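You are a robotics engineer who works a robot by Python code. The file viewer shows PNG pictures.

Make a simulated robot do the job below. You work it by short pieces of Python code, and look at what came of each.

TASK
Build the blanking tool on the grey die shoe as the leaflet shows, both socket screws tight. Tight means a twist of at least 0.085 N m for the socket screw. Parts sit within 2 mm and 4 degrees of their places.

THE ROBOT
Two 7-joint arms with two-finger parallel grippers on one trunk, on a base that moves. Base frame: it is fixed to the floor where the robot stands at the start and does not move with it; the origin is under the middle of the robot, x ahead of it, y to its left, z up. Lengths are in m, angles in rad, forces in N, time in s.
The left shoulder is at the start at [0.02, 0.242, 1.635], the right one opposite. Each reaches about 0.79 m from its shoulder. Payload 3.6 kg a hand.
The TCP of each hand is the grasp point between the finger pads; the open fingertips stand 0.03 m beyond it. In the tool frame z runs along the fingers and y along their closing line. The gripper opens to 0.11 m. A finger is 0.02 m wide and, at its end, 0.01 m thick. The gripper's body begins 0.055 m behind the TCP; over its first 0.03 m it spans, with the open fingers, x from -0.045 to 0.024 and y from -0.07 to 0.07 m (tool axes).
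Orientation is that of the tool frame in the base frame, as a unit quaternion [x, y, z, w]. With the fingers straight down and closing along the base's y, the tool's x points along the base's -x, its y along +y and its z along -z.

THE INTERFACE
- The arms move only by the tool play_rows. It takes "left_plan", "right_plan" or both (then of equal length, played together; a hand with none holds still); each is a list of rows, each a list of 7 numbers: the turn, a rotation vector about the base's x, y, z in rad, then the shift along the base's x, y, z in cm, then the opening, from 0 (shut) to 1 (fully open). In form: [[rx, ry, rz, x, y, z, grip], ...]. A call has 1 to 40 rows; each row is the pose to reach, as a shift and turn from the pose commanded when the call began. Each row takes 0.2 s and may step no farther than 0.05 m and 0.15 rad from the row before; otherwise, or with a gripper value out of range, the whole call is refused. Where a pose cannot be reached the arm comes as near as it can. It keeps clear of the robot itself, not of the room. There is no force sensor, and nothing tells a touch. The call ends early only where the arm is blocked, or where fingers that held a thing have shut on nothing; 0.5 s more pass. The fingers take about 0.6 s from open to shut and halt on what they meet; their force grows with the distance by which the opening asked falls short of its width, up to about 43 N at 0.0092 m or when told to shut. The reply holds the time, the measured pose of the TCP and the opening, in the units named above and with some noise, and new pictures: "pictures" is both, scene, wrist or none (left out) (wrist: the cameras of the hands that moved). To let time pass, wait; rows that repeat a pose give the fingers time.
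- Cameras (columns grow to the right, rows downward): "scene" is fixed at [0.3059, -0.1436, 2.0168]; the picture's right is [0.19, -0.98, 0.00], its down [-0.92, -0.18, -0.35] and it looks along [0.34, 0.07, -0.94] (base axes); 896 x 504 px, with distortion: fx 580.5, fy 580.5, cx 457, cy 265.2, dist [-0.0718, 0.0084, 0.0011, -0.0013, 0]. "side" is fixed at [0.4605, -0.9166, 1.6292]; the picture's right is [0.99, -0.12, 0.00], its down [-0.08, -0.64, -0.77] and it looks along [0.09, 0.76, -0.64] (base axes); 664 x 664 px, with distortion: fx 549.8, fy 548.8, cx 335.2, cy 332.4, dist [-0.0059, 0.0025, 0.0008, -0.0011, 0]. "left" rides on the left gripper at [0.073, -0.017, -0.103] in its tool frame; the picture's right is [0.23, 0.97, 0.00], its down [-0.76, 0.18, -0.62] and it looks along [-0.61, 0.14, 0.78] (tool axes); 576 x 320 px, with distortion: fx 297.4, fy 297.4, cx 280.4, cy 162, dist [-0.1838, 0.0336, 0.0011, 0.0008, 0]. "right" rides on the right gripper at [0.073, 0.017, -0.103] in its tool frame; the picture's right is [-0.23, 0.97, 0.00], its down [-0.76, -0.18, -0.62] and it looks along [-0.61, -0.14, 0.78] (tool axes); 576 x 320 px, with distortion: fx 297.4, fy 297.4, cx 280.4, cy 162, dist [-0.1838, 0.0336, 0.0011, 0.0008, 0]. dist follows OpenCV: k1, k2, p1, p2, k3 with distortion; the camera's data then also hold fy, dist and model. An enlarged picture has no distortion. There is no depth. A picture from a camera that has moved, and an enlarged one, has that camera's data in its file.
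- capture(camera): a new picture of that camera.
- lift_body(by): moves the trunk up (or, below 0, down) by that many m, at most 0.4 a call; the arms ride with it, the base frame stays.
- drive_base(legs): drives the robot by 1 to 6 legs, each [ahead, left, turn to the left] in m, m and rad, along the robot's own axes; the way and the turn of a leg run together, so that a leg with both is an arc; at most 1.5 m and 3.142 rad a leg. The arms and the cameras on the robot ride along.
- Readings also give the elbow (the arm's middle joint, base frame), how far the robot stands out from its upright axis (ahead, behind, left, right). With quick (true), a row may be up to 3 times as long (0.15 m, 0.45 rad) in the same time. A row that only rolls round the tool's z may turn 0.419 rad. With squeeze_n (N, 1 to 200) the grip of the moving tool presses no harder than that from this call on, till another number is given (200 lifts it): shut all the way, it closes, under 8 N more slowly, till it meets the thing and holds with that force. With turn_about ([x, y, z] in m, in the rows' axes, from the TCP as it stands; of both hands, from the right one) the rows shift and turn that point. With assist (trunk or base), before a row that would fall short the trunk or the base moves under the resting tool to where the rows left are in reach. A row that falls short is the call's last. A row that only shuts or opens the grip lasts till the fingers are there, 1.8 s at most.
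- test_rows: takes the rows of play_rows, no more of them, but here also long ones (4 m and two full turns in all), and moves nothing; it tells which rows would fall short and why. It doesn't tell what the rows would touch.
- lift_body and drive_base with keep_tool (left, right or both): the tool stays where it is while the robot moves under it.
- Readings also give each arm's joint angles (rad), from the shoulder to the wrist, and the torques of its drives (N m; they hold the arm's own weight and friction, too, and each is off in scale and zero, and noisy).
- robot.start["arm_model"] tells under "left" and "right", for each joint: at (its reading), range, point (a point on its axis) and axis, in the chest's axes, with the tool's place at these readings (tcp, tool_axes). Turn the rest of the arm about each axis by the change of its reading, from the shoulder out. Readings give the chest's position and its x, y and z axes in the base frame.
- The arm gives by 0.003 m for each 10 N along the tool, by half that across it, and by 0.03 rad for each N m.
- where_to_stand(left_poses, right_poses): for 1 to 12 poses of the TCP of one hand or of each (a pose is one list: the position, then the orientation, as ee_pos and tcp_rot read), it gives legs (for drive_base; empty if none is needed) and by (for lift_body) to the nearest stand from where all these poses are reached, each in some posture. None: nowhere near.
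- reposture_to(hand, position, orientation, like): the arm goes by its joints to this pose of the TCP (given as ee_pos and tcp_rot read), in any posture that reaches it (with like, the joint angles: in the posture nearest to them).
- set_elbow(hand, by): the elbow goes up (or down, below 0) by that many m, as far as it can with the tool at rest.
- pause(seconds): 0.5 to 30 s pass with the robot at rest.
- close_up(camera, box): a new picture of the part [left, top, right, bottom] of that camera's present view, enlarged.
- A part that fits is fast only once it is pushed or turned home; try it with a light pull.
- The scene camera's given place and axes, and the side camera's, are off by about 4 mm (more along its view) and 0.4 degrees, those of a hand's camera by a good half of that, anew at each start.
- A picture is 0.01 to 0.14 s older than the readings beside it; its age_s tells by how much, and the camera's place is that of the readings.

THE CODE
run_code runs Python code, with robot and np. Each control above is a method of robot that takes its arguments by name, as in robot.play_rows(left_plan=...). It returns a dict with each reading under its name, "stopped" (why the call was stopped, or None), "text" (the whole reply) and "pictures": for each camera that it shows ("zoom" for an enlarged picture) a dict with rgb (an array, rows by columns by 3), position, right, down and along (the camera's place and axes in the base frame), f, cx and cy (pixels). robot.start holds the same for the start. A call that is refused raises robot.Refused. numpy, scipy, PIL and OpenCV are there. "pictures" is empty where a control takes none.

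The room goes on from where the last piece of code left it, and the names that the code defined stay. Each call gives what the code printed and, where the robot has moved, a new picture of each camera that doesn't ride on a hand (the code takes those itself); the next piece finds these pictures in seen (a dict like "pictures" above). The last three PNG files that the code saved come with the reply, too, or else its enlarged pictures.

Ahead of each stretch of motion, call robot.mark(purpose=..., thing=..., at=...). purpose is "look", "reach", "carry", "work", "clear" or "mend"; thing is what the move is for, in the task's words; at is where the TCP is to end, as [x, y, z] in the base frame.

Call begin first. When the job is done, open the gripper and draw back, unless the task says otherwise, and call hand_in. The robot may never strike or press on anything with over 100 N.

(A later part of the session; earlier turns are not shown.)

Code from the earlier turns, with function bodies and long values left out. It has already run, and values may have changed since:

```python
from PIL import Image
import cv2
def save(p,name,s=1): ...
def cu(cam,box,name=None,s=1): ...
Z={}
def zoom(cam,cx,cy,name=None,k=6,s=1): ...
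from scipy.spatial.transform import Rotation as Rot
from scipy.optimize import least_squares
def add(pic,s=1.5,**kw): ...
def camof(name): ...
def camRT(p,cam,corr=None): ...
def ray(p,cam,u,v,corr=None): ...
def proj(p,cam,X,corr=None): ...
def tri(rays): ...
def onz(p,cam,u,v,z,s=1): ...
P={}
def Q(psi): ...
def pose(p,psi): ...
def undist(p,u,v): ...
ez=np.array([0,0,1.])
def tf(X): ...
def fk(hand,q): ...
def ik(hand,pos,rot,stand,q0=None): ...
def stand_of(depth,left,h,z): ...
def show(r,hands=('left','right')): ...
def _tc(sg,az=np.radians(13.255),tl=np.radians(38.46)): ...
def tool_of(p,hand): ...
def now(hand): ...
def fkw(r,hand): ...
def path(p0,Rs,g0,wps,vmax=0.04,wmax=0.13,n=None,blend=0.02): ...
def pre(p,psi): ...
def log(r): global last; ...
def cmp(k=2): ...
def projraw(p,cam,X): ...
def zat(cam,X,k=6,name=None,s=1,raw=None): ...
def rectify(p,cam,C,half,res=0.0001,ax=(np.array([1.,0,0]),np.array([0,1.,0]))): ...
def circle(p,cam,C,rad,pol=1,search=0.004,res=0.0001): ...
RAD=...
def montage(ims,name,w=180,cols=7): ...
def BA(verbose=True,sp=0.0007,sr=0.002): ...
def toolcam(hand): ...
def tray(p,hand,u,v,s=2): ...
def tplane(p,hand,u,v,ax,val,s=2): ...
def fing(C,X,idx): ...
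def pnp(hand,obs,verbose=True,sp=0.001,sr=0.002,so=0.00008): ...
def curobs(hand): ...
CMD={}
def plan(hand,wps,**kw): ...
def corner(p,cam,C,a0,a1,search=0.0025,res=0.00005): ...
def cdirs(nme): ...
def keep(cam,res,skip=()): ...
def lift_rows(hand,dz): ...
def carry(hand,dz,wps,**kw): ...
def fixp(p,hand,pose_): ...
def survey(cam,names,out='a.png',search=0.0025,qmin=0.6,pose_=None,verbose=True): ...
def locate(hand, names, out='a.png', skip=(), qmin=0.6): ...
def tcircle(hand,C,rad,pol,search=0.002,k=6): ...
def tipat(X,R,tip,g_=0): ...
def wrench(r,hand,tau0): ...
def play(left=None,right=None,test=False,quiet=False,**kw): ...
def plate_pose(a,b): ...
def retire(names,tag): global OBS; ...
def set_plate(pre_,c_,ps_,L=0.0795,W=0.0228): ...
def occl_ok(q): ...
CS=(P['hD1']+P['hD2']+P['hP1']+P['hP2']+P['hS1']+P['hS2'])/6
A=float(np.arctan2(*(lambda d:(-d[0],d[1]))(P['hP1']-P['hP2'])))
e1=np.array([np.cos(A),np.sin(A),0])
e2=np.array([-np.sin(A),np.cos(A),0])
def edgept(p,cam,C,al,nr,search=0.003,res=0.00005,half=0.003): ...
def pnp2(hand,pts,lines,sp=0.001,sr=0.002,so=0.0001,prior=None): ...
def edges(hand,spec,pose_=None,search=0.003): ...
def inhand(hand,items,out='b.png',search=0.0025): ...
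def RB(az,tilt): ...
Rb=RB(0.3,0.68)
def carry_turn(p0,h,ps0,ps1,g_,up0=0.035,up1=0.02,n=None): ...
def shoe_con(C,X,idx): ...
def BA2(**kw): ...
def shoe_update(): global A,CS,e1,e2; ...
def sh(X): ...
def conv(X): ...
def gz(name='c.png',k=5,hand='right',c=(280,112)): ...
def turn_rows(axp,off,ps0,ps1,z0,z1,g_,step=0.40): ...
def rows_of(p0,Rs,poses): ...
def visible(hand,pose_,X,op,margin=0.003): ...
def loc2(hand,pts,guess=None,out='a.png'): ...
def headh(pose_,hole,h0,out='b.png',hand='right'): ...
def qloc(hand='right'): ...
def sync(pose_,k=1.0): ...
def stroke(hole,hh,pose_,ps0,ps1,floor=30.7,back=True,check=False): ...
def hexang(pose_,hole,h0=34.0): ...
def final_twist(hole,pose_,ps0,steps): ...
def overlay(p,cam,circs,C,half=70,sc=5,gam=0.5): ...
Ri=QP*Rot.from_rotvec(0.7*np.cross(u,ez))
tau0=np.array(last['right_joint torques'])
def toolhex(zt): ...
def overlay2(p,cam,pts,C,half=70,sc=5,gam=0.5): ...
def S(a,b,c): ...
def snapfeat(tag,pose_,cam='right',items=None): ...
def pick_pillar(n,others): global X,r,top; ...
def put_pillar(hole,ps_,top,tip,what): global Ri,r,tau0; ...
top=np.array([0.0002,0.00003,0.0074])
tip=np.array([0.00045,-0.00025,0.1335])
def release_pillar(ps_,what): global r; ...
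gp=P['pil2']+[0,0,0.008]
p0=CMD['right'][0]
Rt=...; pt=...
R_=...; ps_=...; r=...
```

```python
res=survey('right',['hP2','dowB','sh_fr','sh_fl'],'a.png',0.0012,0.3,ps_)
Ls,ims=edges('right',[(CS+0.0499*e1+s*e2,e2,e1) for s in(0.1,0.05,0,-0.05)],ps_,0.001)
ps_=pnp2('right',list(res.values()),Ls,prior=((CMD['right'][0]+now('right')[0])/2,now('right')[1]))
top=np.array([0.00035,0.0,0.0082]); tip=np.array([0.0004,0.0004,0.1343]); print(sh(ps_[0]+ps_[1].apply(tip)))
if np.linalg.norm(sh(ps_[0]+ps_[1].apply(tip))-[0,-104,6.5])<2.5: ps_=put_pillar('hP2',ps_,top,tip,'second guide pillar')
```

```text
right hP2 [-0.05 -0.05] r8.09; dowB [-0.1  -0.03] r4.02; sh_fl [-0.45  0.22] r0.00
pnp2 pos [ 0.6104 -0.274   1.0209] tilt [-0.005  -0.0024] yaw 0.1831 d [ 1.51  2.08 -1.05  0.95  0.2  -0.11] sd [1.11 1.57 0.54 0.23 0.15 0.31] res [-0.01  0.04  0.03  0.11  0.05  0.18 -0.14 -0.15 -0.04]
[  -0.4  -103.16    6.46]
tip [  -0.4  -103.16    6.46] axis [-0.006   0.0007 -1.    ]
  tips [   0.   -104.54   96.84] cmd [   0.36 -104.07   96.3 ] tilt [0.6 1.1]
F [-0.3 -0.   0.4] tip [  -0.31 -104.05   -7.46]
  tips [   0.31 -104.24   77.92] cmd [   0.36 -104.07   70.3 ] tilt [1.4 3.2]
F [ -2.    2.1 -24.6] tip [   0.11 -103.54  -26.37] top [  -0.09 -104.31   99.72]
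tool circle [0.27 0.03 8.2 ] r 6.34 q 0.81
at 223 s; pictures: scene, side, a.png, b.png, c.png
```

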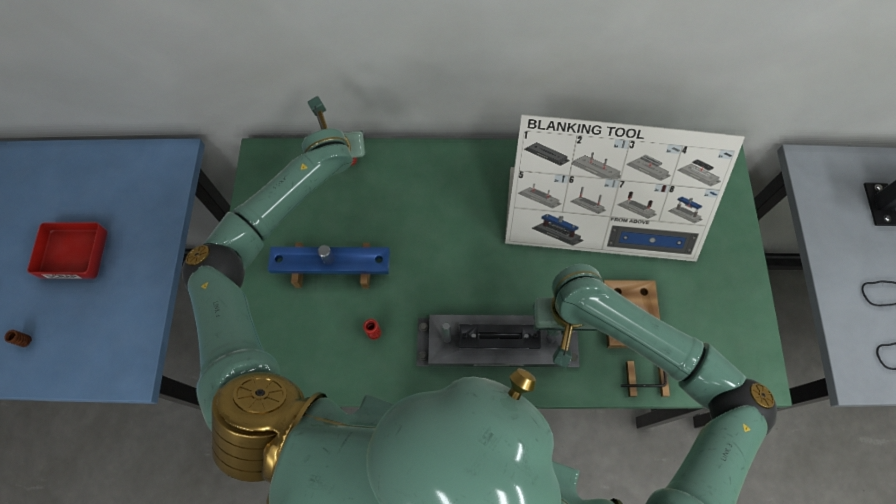

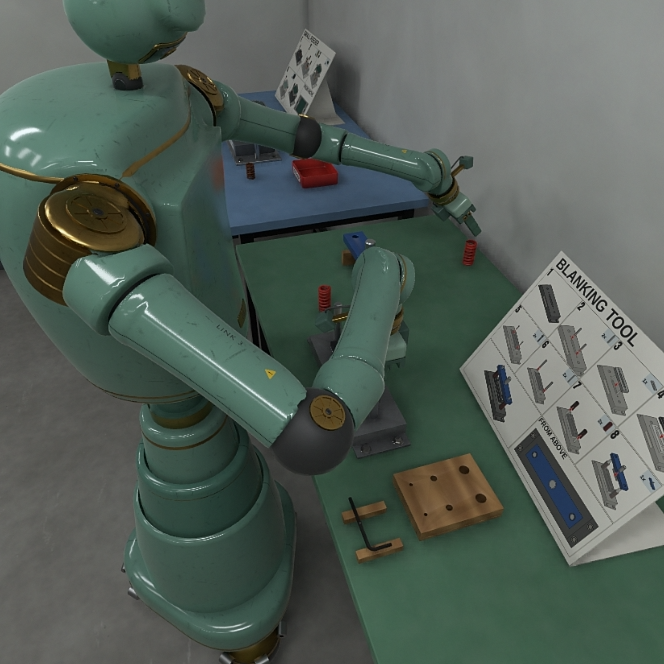

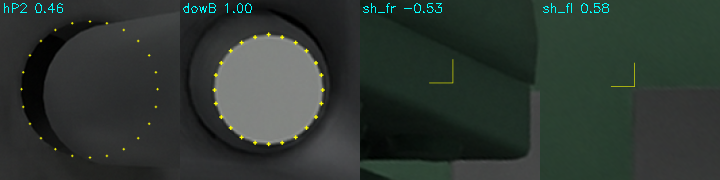

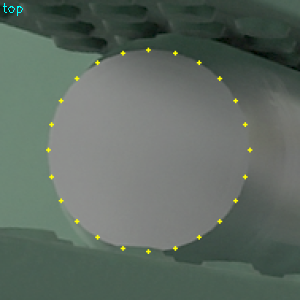

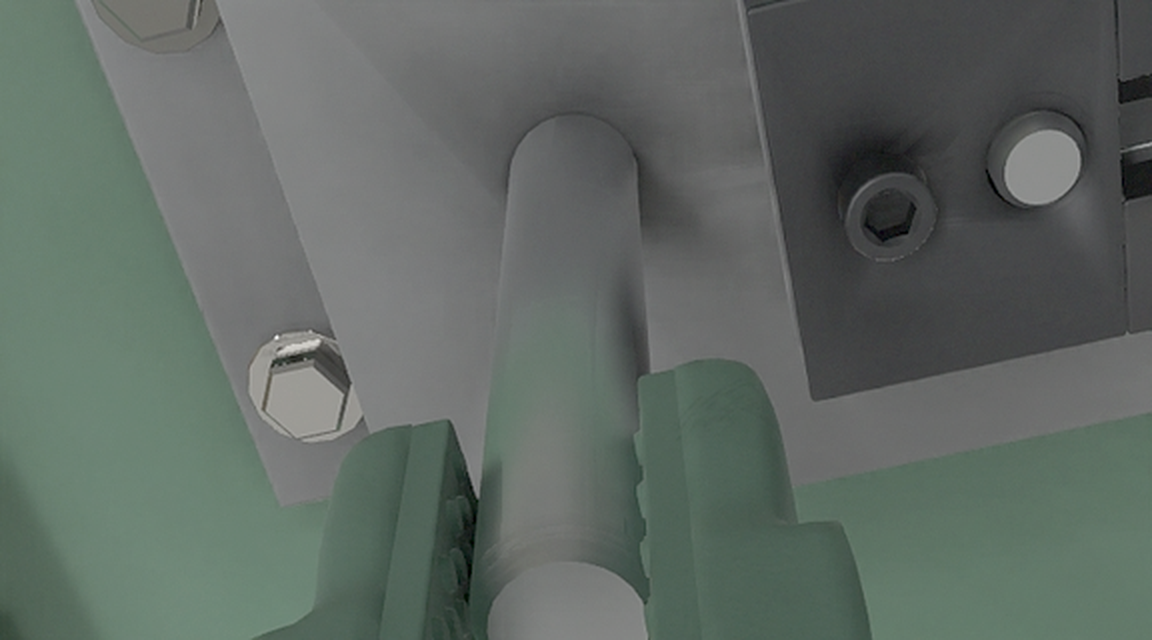

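```python
ps_=release_pillar(ps_,'second guide pillar')
P['pilB']=P['hP2']+[0,0,0.0997]; res=survey('right',['pilB'],None,0.002,0.4,ps_); headh(ps_,'hS2',33.6)
park=np.array([0.47,-0.62,1.035]); p0=CMD['right'][0]
robot.mark(purpose='clear',thing='second guide pillar',at=park.tolist())
R_=plan('right',[(np.r_[p0[:2]+[-0.005,-0.03],1.042],Q(A),0.034),(park,Q(A-0.2),0.06)],vmax=0.036,blend=0.015)
if play(right=R_,test=True): r=play(right=R_)
print(survey('scene',['pilA','pilB'],None,0.002,0.3).keys(),survey('side',['pilA','pilB'],None,0.002,0.3).keys())
def redmask(p):
    im=p['rgb'].astype(float); return ((im[...,0]>1.45*im[...,1])&(im[...,0]>1.45*im[...,2])&(im[...,0]>25)).astype(np.uint8)
TH=np.linspace(0,2*np.pi,48,endpoint=False); DIRS=np.c_[np.cos(TH),np.sin(TH)]; a_=np.linspace(0,2*np.pi,120,endpoint=False); RING=np.c_[np.cos(a_),np.sin(a_),0*a_]
def support(p,cam,X):
    m=cv2.morphologyEx(redmask(p),cv2.MORPH_OPEN,np.ones((3,3),np.uint8)); n,lab,st,ce=cv2.connectedComponentsWithStats(cv2.dilate(m,np.ones((7,7),np.uint8)))
    uv=proj(p,cam,X); k=min((i for i in range(1,n) if st[i,4]>500),key=lambda i:np.linalg.norm(ce[i]-uv)); ys,xs=np.nonzero((lab==k)&(m>0))
    return (np.c_[xs,ys]@DIRS.T).max(0)+0.3
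def spring_model(p,cam,b,H,Ro,u=ez,w=0.0028):
    Rm=Rot.from_rotvec(np.cross(ez,u)); ring=Rm.apply(RING)*(Ro-w); X=np.r_[b+u*w+ring,b+u*(H-w)+ring]; R,t=camRT(p,cam); dep=(X-t)@R[:,2]
    return (proj(p,cam,X)@DIRS.T+(w*p['f']/dep)[:,None]).max(0)
def fit_spring(X0,cams=('scene','side')):
    D=[(p,c,support(p,c,X0)) for c in cams for p in [zat(c,X0,6)]]
    f=lambda v:np.concatenate([spring_model(p,c,v[:3],v[3],v[4])-s for p,c,s in D])
    s=least_squares(f,[X0[0],X0[1],X0[2]-0.03,0.063,0.014],x_scale=0.001,loss='cauchy'); print('spring',s.x,'med res',np.median(np.abs(s.fun)).round(2),np.abs(s.fun).max().round(1)); return s.x
spA=fit_spring(P['spA']-[0,0,0.03])
zat('side',P['spB'],6,'a.png',1.3); zat('left',P['spB'],3,'c.png',2);
```

```text
tips [   0.19 -104.62  113.7 ] cmd [   0.35 -103.97  114.42] tilt [-0.5 -1.1]
right pilB [ 0.87 -0.02] r6.40
HEAD [  0.01 -69.07  34.34] r 3.26 q 0.82
every row is in reach
t 227.3 stopped: None
right [0.4675, -0.6213, 1.034] [0.006, 1.0, 0.002, 0.003] open 0.0598 
   q [0.838, 1.71, -1.155, 2.149, 1.855, -1.422, 0.756] tau [6.19, 6.51, 7.73, -0.21, -0.1, -0.08, -0.02] elb [0.2049, -0.6833, 1.3316]
chest [0.2689, -0.1312, 1.3112]
scene pilA [0.38 0.24] r6.42; pilB [ 0.36 -0.07] r6.42
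side pilA [0.3  0.27] r6.76; pilB [0.4  0.32] r6.42
dict_keys(['pilA', 'pilB']) dict_keys(['pilA', 'pilB'])
spring [0.561  0.0808 0.851  0.0601 0.0144] med res 0.42 2.7
at 227 s; pictures: scene, side, b.png, a.png, c.png
```

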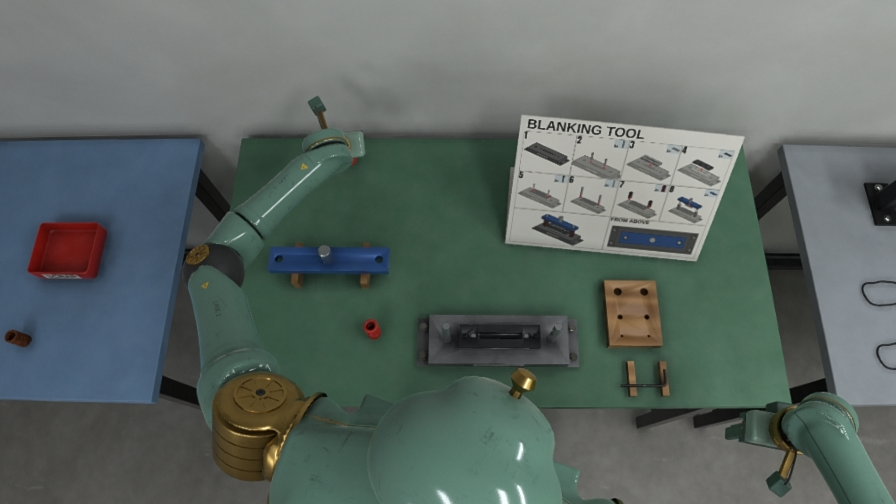

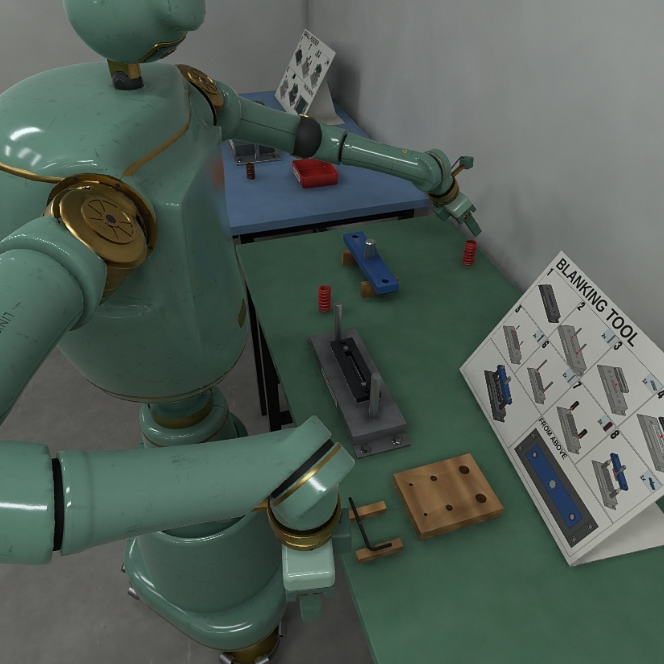

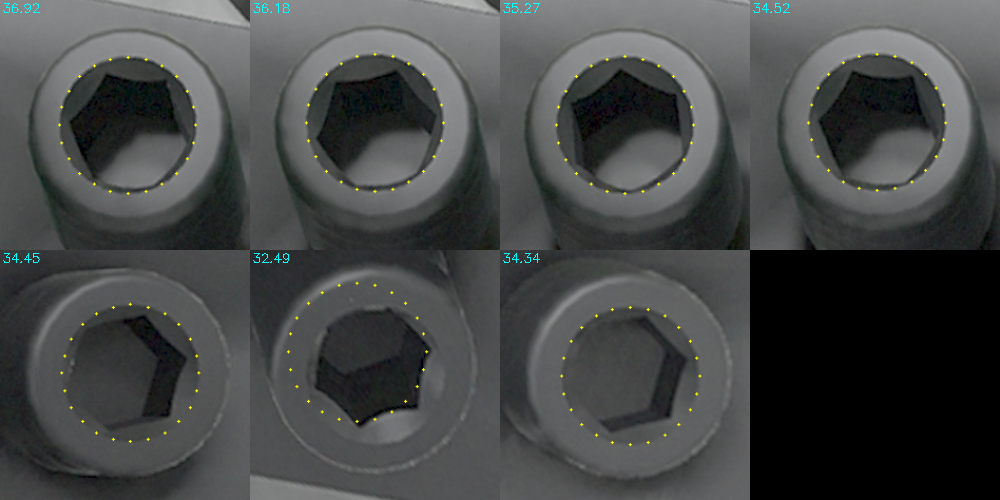

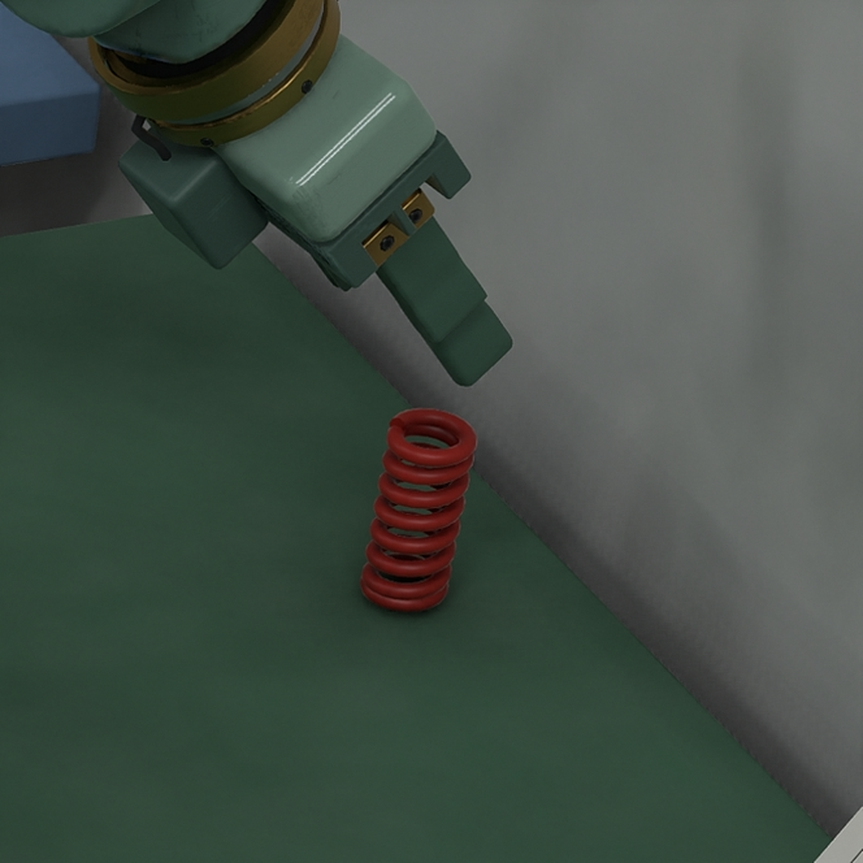

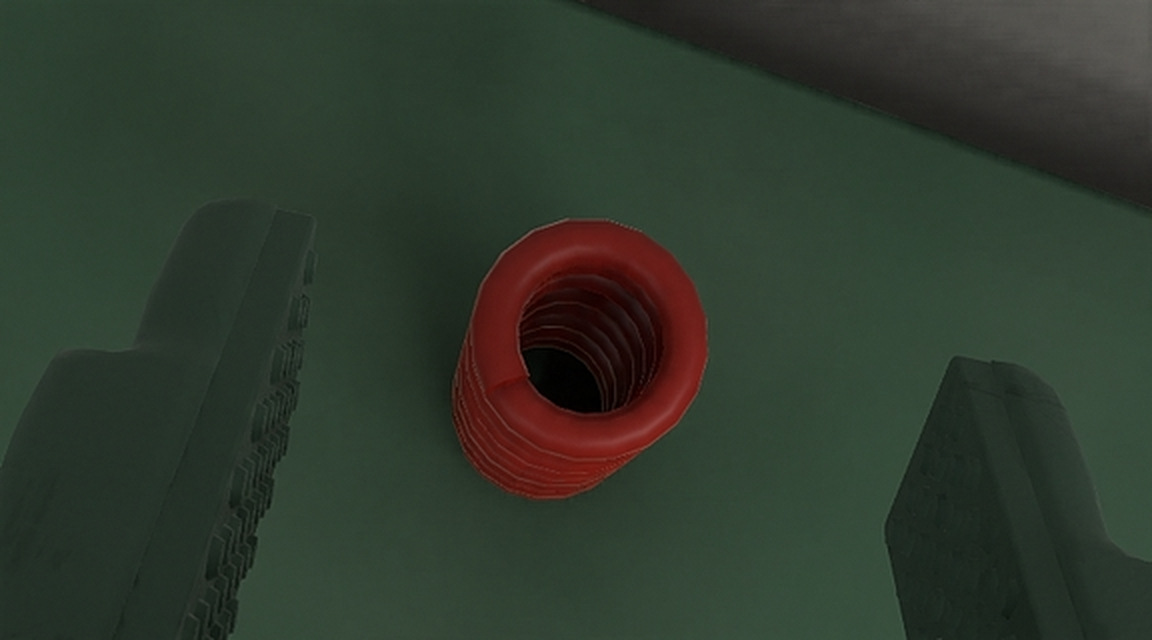

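```python
pts=[(S(a,b,c),col) for a in(-23,23) for b in(-80.3,79.7) for c,col in((0,(0,255,0)),(14,(0,255,255)),(27.5,(255,0,0)))]+[(S(0,s*69,33.5),(255,255,0)) for s in(1,-1)]+[(S(0,s*52,29.8),(255,255,0)) for s in(1,-1)]
p=zat('side',S(0,0,20),6); p['rgb']=np.mean([zat('side',S(0,0,20),6)['rgb'] for i in range(4)],0)
Image.fromarray(np.hstack([overlay2(p,'side',pts,S(0,s*62,27),85,4) for s in(1,-1)])).save('a.png')
X0=P['spB']-[0,0,0.03]
def fit_sp(D,x0,free=(0,1,2,3,4)):
    x0=np.array(x0,float); fr=list(free)
    def full(w): v=x0.copy(); v[fr]=w; return v
    f=lambda w:np.concatenate([spring_model(p,c,full(w)[:3],full(w)[3],full(w)[4])-s for p,c,s in D])
    s=least_squares(f,x0[fr],x_scale=0.001); s=least_squares(f,s.x,x_scale=0.001,loss='cauchy'); print('spring',full(s.x),'med res',np.median(np.abs(s.fun)).round(2),np.abs(s.fun).max().round(1)); return full(s.x)
pS=zat('side',X0,6)
spB=fit_sp([(Z['s_str'],'scene',support(Z['s_str'],'scene',X0)),(pS,'side',support(pS,'side',X0))],[X0[0],X0[1],0.851,0.06,0.0144])
pL=zat('left',P['spB'],3); v=fit_sp([(pL,'left',support(pL,'left',X0))],spB,(0,1)); print(now('left')[0],CMD['left'][0],last['left_ee_pos'])
```

```text
spring [0.9488 0.2344 0.8488 0.0628 0.0143] med res 0.22 1.0
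spring [0.9488 0.2324 0.8488 0.0628 0.0143] med res 0.37 1.0
[0.9177 0.224  0.9819] [0.9186 0.2256 0.9817] [0.9177, 0.2254, 0.9816]
at 227 s; pictures: a.png
```

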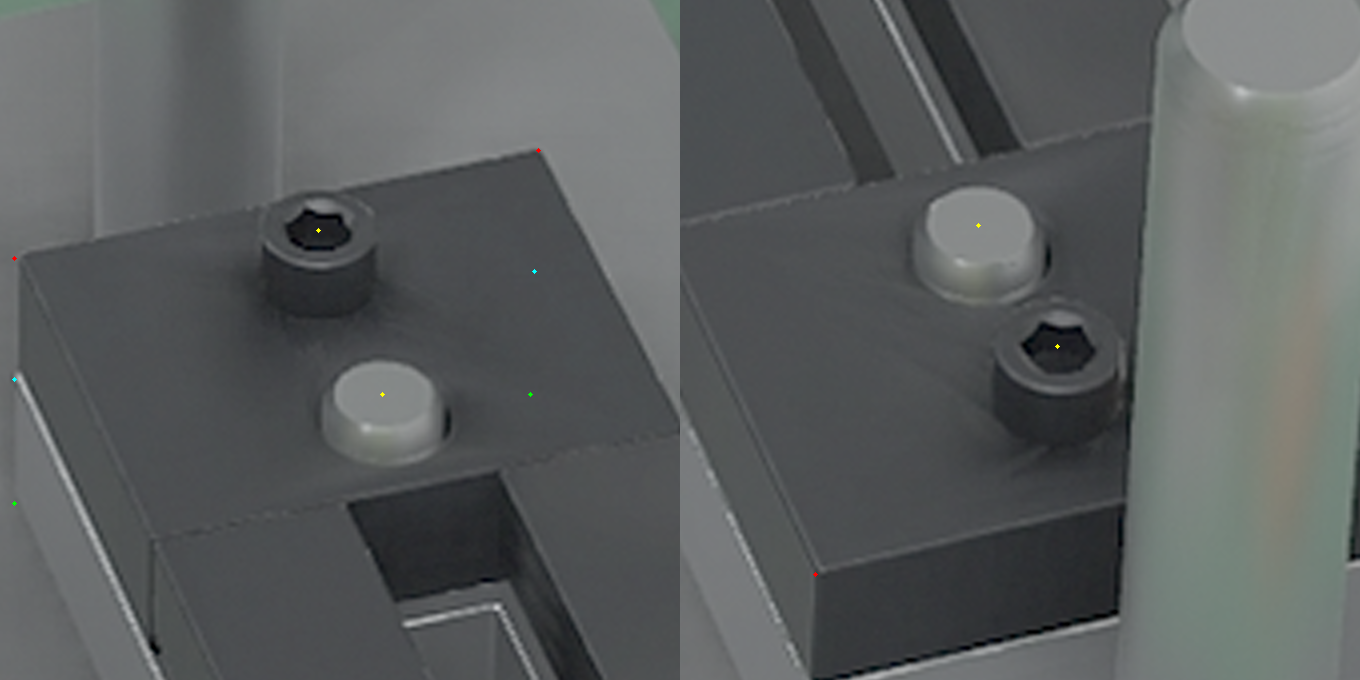

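```python
import inspect
print(CMD['left'], spB, spA)
print({k:np.round(v,4) for k,v in P.items()})
r=robot.capture(camera='left'); save(r['pictures']['left']['rgb'],'l0.png') if False else None
```

```text
[array([0.9186, 0.2256, 0.9817]), Rotation.from_matrix(array([[ 0.7428,  0.2955,  0.6007],
                            [ 0.2298, -0.9553,  0.1858],
                            [ 0.6288,  0.    , -0.7776]])), np.float64(0.055)] [0.9488 0.2344 0.8488 0.0628 0.0143] [0.561  0.0808 0.851  0.0601 0.0144]
{'pil1': array([ 0.7407, -0.4009,  0.979 ]), 'pil2': array([ 0.7509, -0.4561,  0.979 ]), 'dow1': array([ 0.6865, -0.4112,  0.9087]), 'dow2': array([ 0.6969, -0.4663,  0.9087]), 'scr1': array([ 0.6471, -0.4186,  0.8929]), 'scr2': array([ 0.6574, -0.4736,  0.8928]), 'rk_nl': array([ 0.6227, -0.3961,  0.8713]), 'rk_nr': array([ 0.6431, -0.5037,  0.8714]), 'rkb_nr': array([ 0.6432, -0.5032,  0.8482]), 'key5': array([ 0.5557, -0.4743,  0.8683]), 'kb1_fl': array([ 0.5993, -0.4373,  0.8626]), 'kb1_fr': array([ 0.6017, -0.4504,  0.8626]), 'kb1_nl': array([ 0.5312, -0.4499,  0.8625]), 'kb1_nr': array([ 0.5337, -0.463 ,  0.8626]), 'kb2_fl': array([ 0.6116, -0.5021,  0.8625]), 'kb2_fr': array([ 0.6139, -0.5154,  0.8626]), 'kb2_nl': array([ 0.5434, -0.5148,  0.8625]), 'kb2_nr': array([ 0.5457, -0.528 ,  0.8625]), 'hP1': array([ 0.5714, -0.0703,  0.8802]), 'hS1': array([ 0.5779, -0.1047,  0.8802]), 'hD1': array([ 0.581 , -0.1214,  0.8802]), 'hD2': array([ 0.6002, -0.2236,  0.8802]), 'hS2': array([ 0.6034, -0.2403,  0.8802]), 'hP2': array([ 0.6098, -0.2747,  0.8802]), 'sh_fl': array([ 0.6138, -0.0256,  0.8804]), 'sh_fr': array([ 0.6655, -0.301 ,  0.8806]), 'sh_nl': array([ 0.5159, -0.0445,  0.8803]), 'sh_nr': array([ 0.5677, -0.3192,  0.8805]), 'spA': array([0.5611, 0.0802, 0.9104]), 'tP1':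 array([0.6639, 0.3031, 0.906 ]), 'tP2': array([0.7024, 0.0988, 0.9059]), 'tsh': array([0.6835, 0.2006, 0.9522]), 't_fl': array([0.6859, 0.3279, 0.9061]), 't_fr': array([0.7316, 0.0843, 0.906 ]), 't_nl': array([0.6352, 0.3182, 0.9061]), 't_nr': array([0.6812, 0.0748, 0.9061]), 'tb_nr': array([0.6812, 0.0752, 0.8862]), 'tk2_nr': array([0.6539, 0.1157, 0.8861]), 'tk1_nr': array([0.6274, 0.2569, 0.8862]), 'tk2b_nr': array([0.6542, 0.1153, 0.849 ]), 'tk1b_nr': array([0.6274, 0.257 , 0.8491]), 'sb_nr': array([0.8534, 0.0402, 0.8486]), 'spB': array([0.9484, 0.2337, 0.9102]), 'rk_fl': array([ 0.7601, -0.3701,  0.8714]), 'rk_fr': array([ 0.7806, -0.4778,  0.8715]), 'olddS1': array([0.484 , 0.327 , 0.8625]), 'olddD1': array([0.4926, 0.3122, 0.8625]), 'olddD2': array([0.5452, 0.2224, 0.8625]), 'olddS2': array([0.5538, 0.2078, 0.8624]), 'oldd_fl': array([0.4981, 0.348 , 0.8624]), 'oldd_fr': array([0.5791, 0.2103, 0.8625]), 'oldd_nl': array([0.4588, 0.3249, 0.8625]), 'oldd_nr': array([0.5398, 0.1872, 0.8626]), 'xdA': array([ 0.581 , -0.1216,  0.9102]), 'xdB': array([ 0.6004, -0.2238,  0.9102]), 'xS2': array([ 0.6036, -0.241 ,  0.9066]), 'oldsS1': array([0.8525, 0.1906, 0.8606]), 'oldsD1': array([0.8551, 0.174 , 0.8606]), 'oldsD2': array([0.8713, 0.071 , 0.8607]), 'oldsS2': array([0.874 , 0.0542, 0.8607]), 'olds_fl': array([0.8732, 0.2048, 0.8607]), 'olds_fr': array([0.8982, 0.047 , 0.8606]), 'olds_nl': array([0.8283, 0.1975, 0.8607]), 'olds_nr': array([0.8528, 0.0398, 0.8607]), 'dS1': array([ 0.5773, -0.1048,  0.8949]), 'dD1': array([ 0.5804, -0.1215,  0.8949]), 'dD2': array([ 0.5997, -0.2237,  0.8949]), 'dS2': array([ 0.6028, -0.2404,  0.8949]), 'd_fl': array([ 0.5977, -0.0903,  0.8949]), 'd_fr': array([ 0.6272, -0.2465,  0.8949]), 'd_nl': array([ 0.5529, -0.0987,  0.8949]), 'd_nr':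 array([ 0.5824, -0.255 ,  0.8949]), 'sS1': array([ 0.5779, -0.105 ,  0.9062]), 'sD1': array([ 0.5811, -0.1217,  0.9062]), 'sD2': array([ 0.6003, -0.2239,  0.9062]), 'sS2': array([ 0.6036, -0.241 ,  0.9066]), 's_fl': array([ 0.5984, -0.0905,  0.9062]), 's_fr': array([ 0.6278, -0.2467,  0.9062]), 's_nl': array([ 0.5536, -0.0989,  0.9062]), 's_nr': array([ 0.583 , -0.2552,  0.9062]), 'dowA': array([ 0.581 , -0.1216,  0.9102]), 'dowB': array([ 0.6004, -0.2238,  0.9102]), 'rh1': array([ 0.6865, -0.4112,  0.8713]), 'rh2': array([ 0.6969, -0.4663,  0.8713]), 'rs1': array([ 0.6471, -0.4186,  0.8713]), 'rs2': array([ 0.6574, -0.4736,  0.8713]), 'pilA': array([ 0.5714, -0.0703,  0.9799]), 'rp1': array([ 0.7407, -0.4009,  0.8713]), 'pilB': array([ 0.6098, -0.2747,  0.9799])}
(p, name, s=1)
at 227 s; pictures: none, as the robot has not moved
```

```python
r=robot.capture(camera='left'); save(r['pictures']['left'],'l0.png',2)
save(robot.capture(camera='scene')['pictures']['scene'],'s0.png',1)
save(robot.capture(camera='side')['pictures']['side'],'d0.png',1)
```

```text
at 227 s; pictures: l0.png, s0.png, d0.png
```

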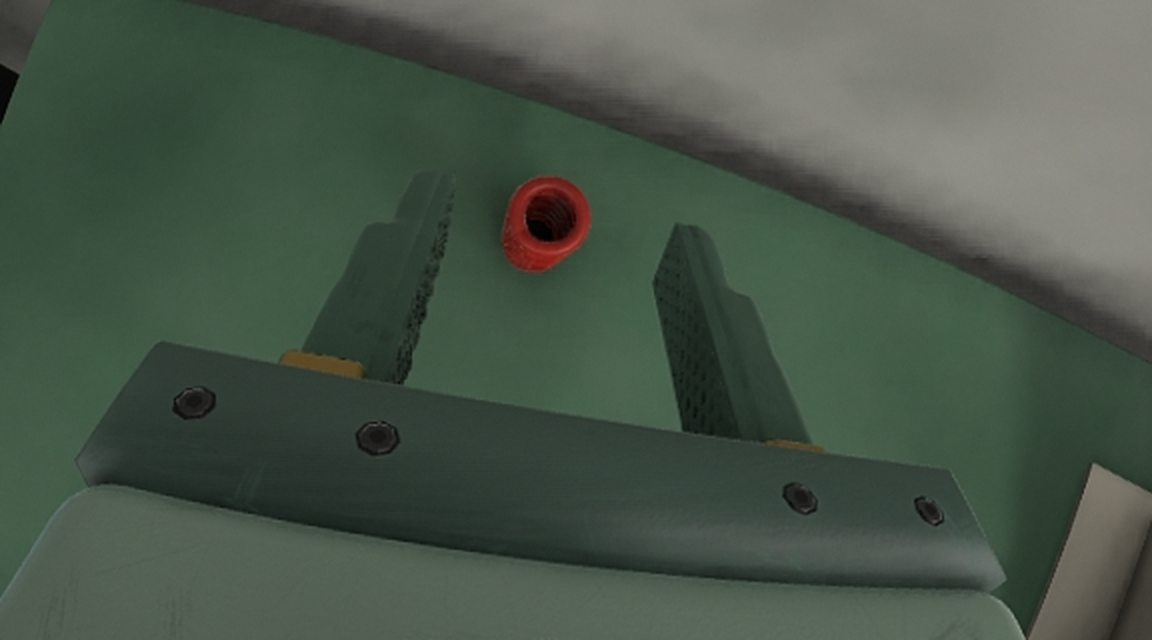

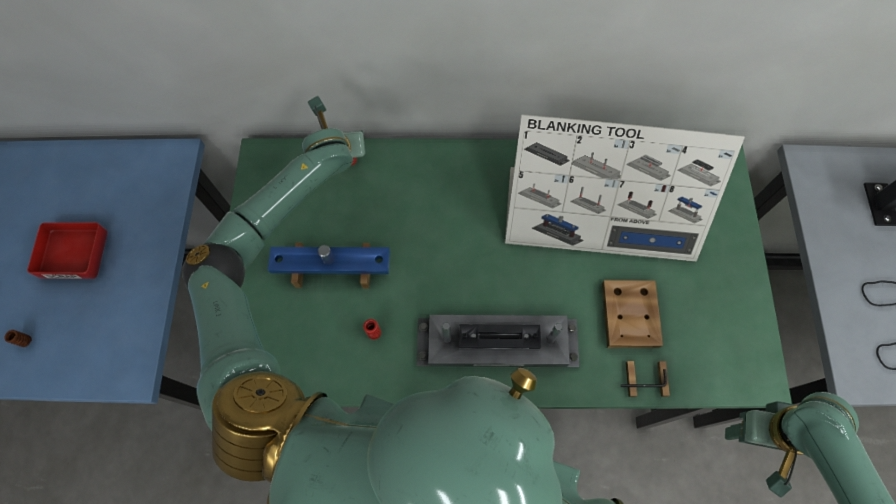

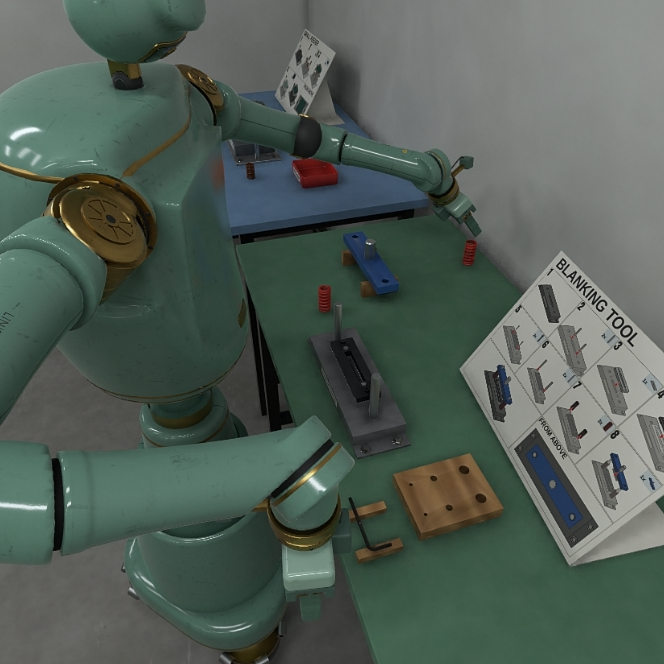

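```python
ptrue=np.array([0.9177,0.2260,0.9817])
N=[now('left') for _ in range(12)]
pn=np.mean([n[0] for n in N],0); Rn=Rot.concatenate([n[1] for n in N]).mean()
print(pn,(Rn*Rb.inv()).as_rotvec())
Xs=np.array([spB[0],spB[1],0.88])
p=fixp(zat('left',Xs+[0,0,0.015],4),'left',(ptrue,Rn)); 
f=fit_sp([(p,'left',support(p,'left',Xs+[0,0,0.015]))],spB,(0,1))
gB=np.array([spB[0],spB[1],0.900])-Rb.apply([0,0,0.02]); print(gB)
CMD['left'][0]=ptrue.copy()
rows=plan('left',[(gB,Rb,0.050)],vmax=0.02)
print(len(rows)); play(left=rows,test=True)
# test the carry
for az in (-0.6,-0.9,-1.2):
    Rp=RB(az,0.68); top=np.array([P['pilB'][0],P['pilB'][1],0.980+0.012+0.0512])-Rp.apply([0,0,0.02])
    bot=top-[0,0,0.112]
    print(az); play(left=[(gB,Rb,0.05),(gB+[-0.03,-0.02,0.08],Rb,0.05),(top,Rp,0.05),(bot,Rp,0.05)],test=True)
```

```text
[0.9177 0.224  0.9819] [ 0.001  -0.0005 -0.0022]
spring [0.9488 0.2344 0.8488 0.0628 0.0143] med res 0.38 2.1
[0.9368 0.2307 0.9156]
6
every row is in reach
-0.6
every row is in reach
-0.9
every row is in reach
-1.2
every row is in reach
at 227 s; pictures: scene, side, 2208_zoom.png
```

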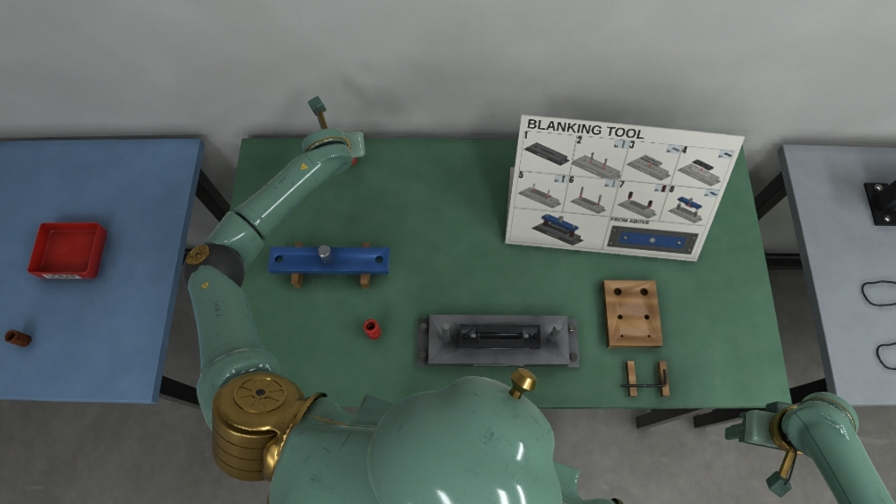

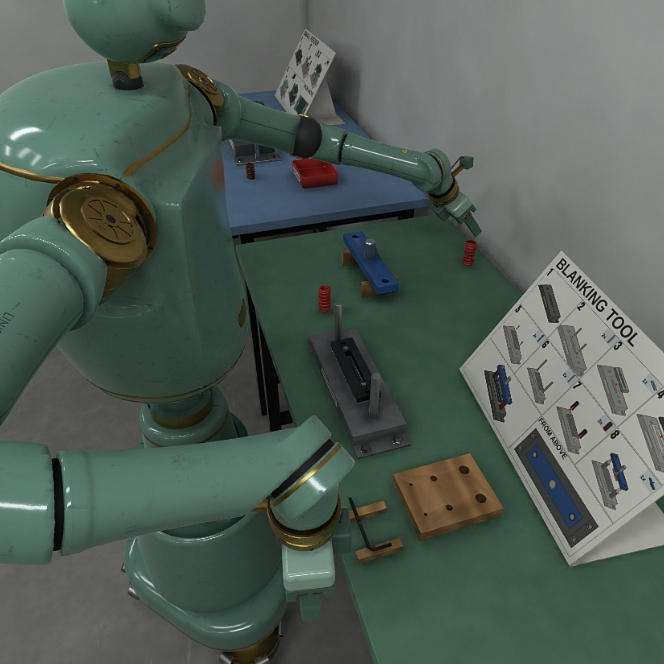

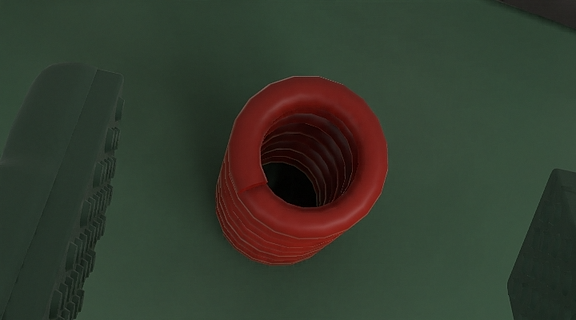

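```python
robot.mark(purpose='reach',thing='spring',at=gB.tolist())
r=play(left=rows,pictures='wrist'); save(r['pictures']['left'],'a.png',2)
p=fixp(zat('left',Xs+[0,0,0.025],2.5),'left',(gB,Rb))
f=fit_sp([(p,'left',support(p,'left',Xs+[0,0,0.025]))],spB,(0,1))
zat('side',Xs+[0,0,0.02],6,'b.png')
```

```text
t 228.9 stopped: None
left [0.9359, 0.229, 0.9148] [0.932, 0.142, 0.33, -0.051] open 0.0498 
   q [0.916, 0.681, -1.016, 0.918, 0.817, -0.909, -2.026] tau [15.91, 4.66, 4.66, 1.89, -0.32, 0.16, -0.1] elb [0.5499, 0.2511, 1.1545]
chest [0.2691, -0.1312, 1.3112]
spring [0.9483 0.2349 0.8488 0.0628 0.0143] med res 0.56 2.6
at 229 s; pictures: scene, side, a.png, b.png
```

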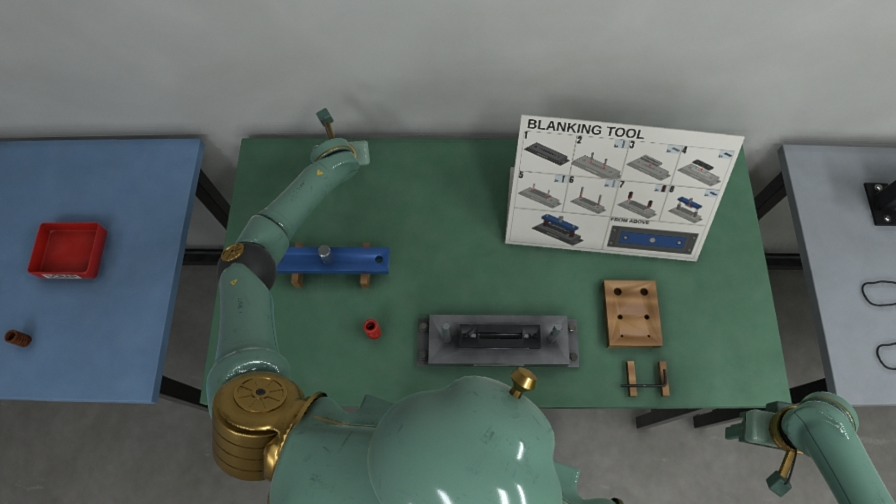

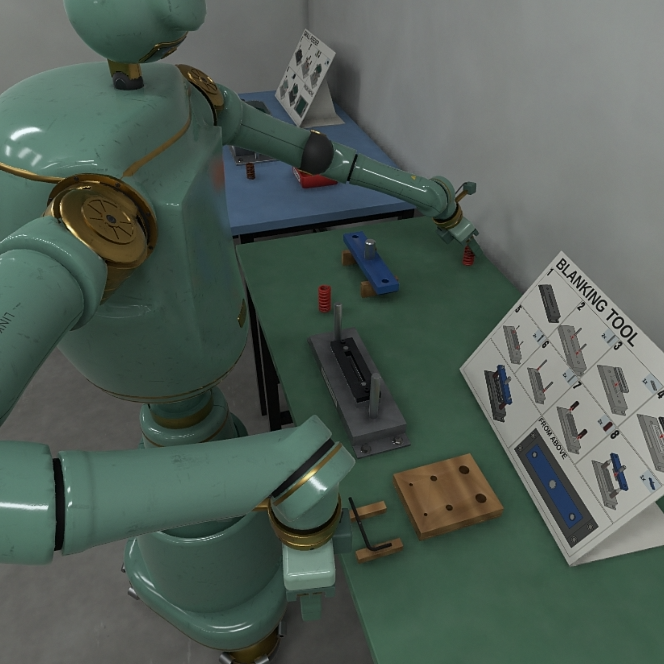

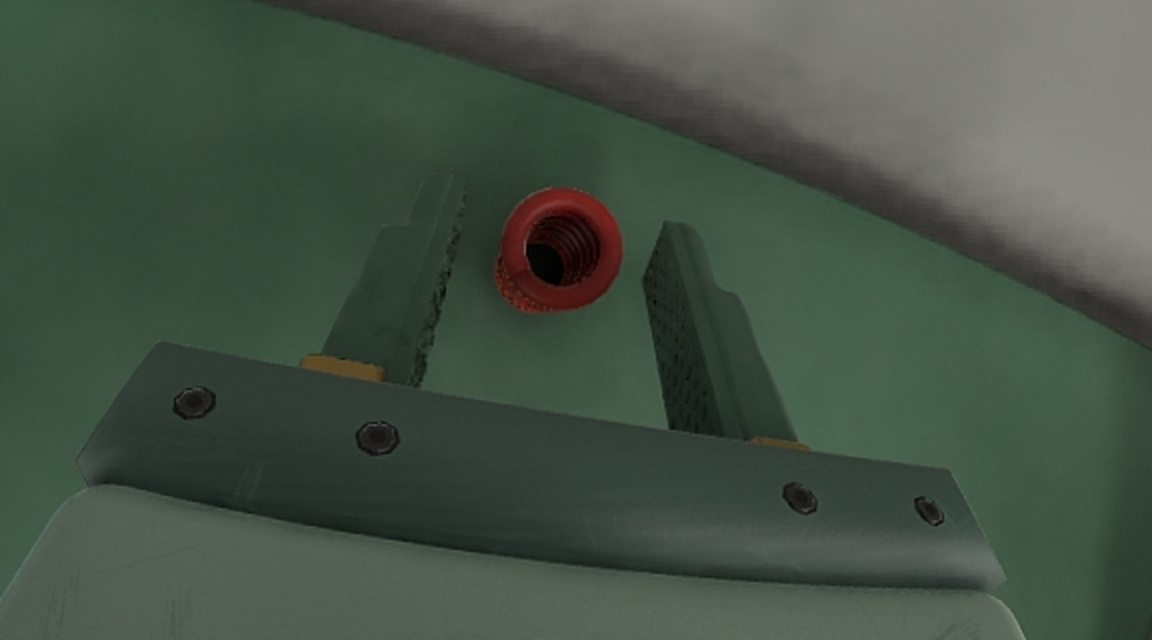

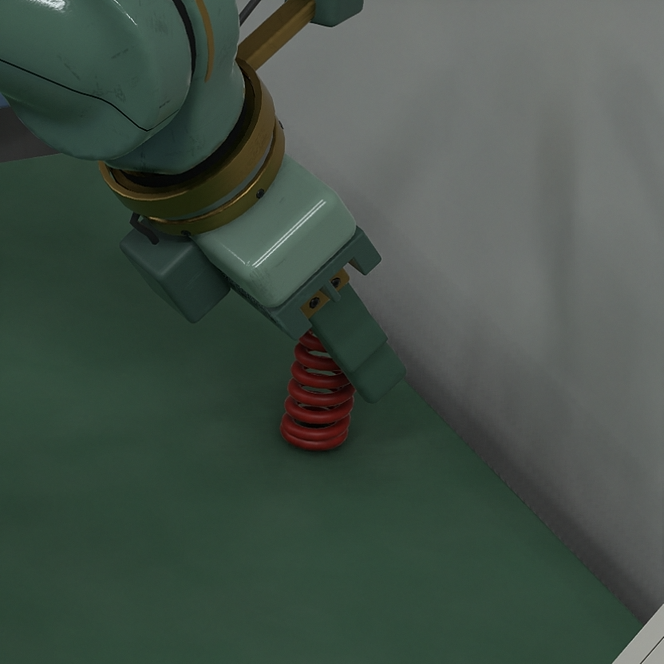

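```python
r=play(left=[(gB,Rb,0.0)],squeeze_n=20,pictures='wrist'); save(r['pictures']['left'],'a.png',2)
p=fixp(zat('left',Xs+[0,0,0.025],2.5),'left',(gB,Rb))
f=fit_sp([(p,'left',support(p,'left',Xs+[0,0,0.025]))],spB,(0,1)); refB=p; save(p,'b.png',2)
```

```text
t 230.8 stopped: None
left [0.9359, 0.2292, 0.9151] [0.931, 0.14, 0.333, -0.051] open 0.0282 
   q [0.915, 0.681, -1.016, 0.92, 0.808, -0.906, -2.021] tau [15.87, 4.11, 4.03, 1.54, -0.32, 0.1, -0.1] elb [0.5537, 0.2497, 1.1553]
chest [0.2687, -0.1311, 1.3112]
spring [0.9489 0.2346 0.8488 0.0628 0.0143] med res 0.58 6.4
at 231 s; pictures: scene, side, a.png, b.png
```

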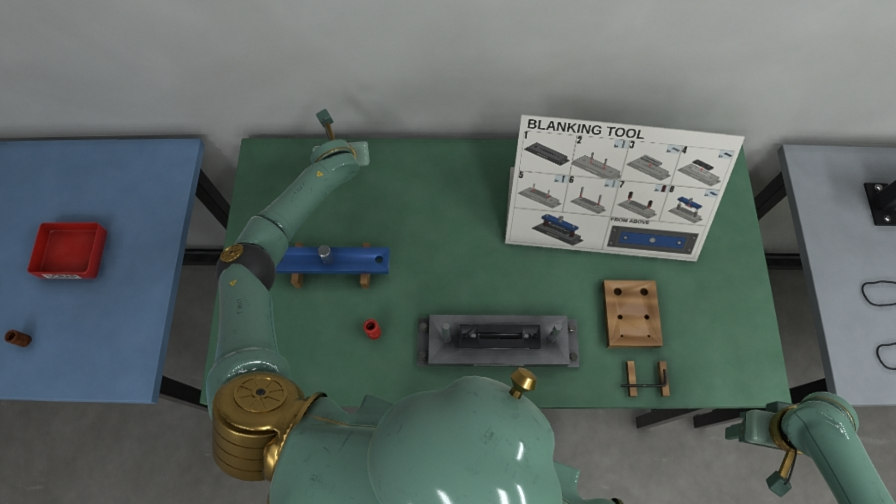

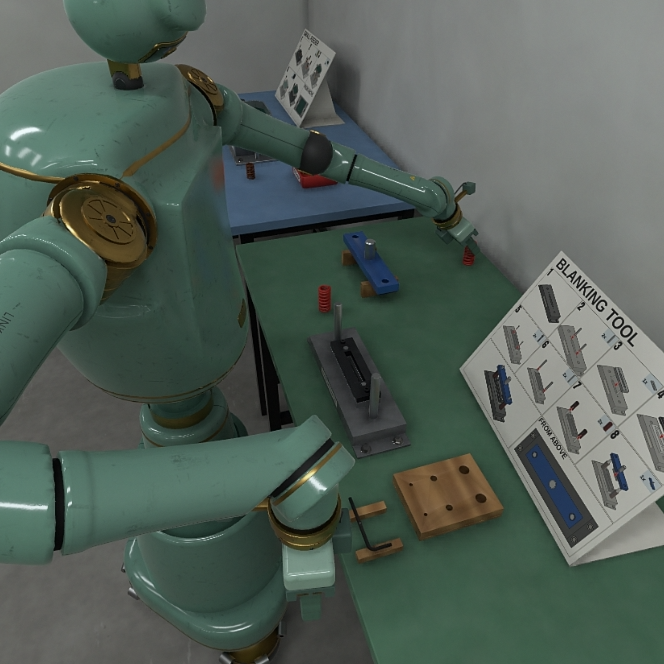

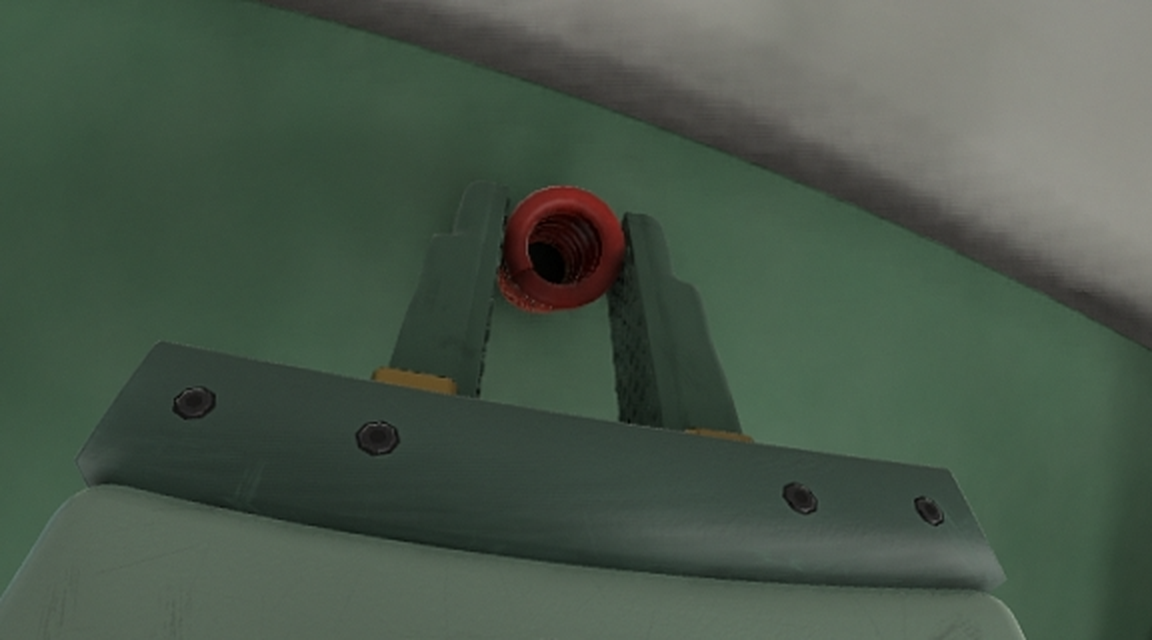

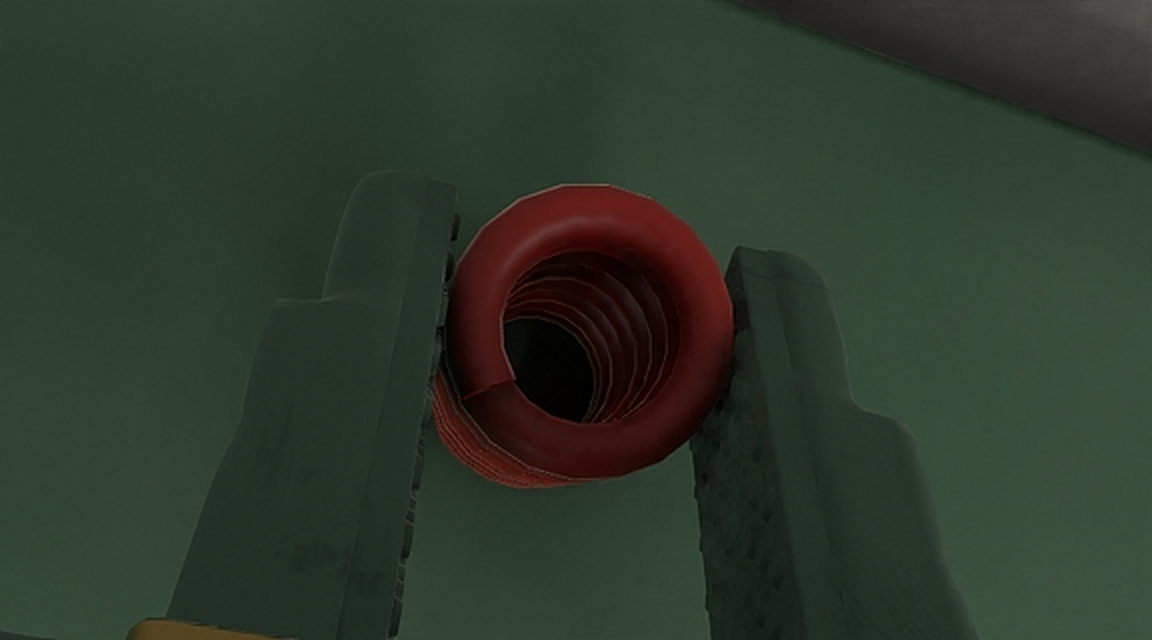

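```python
tipB=Rb.inv().apply(np.array([0.9489,0.2346,0.849])-gB); print(tipB)
Rp=RB(-1.0,0.68); XB=P['pilB']+[0.00035,0,0]
rows=carry('left',[0.006,0.022],[tipat([0.915,0.185,0.96],RB(0.2,0.68),tipB),tipat([0.80,0.02,1.01],RB(-0.3,0.68),tipB),tipat(XB+[0.02,0.03,0.035],Rp,tipB),tipat(XB+[0,0,0.012],Rp,tipB)],vmax=0.04,blend=0.03)
print(len(rows))
if play(left=rows,test=True):
    robot.mark(purpose='carry',thing='spring',at=tipat([XB[0],XB[1],0.8802],Rp,tipB)[0].tolist())
    r=play(left=rows,pictures='wrist'); save(r['pictures']['left'],'a.png',2)
    zat('side',XB+[0,0,0.015],6,'b.png'); gz('c.png',3,'left',(278,128))
```

```text
[-0.0319 -0.0002  0.0598]
21
every row is in reach
t 235.5 stopped: None
left [0.6031, -0.2639, 1.0565] [0.827, -0.45, 0.296, 0.161] open 0.0282 
   q [0.969, 0.234, -1.337, 2.061, 1.035, -1.682, -1.868] tau [12.79, -3.08, 5.51, 2.81, -0.46, 0.16, -0.2] elb [0.576, 0.1108, 1.1259]
chest [0.2689, -0.1312, 1.3115]
at 236 s; pictures: scene, side, a.png, b.png, c.png
```

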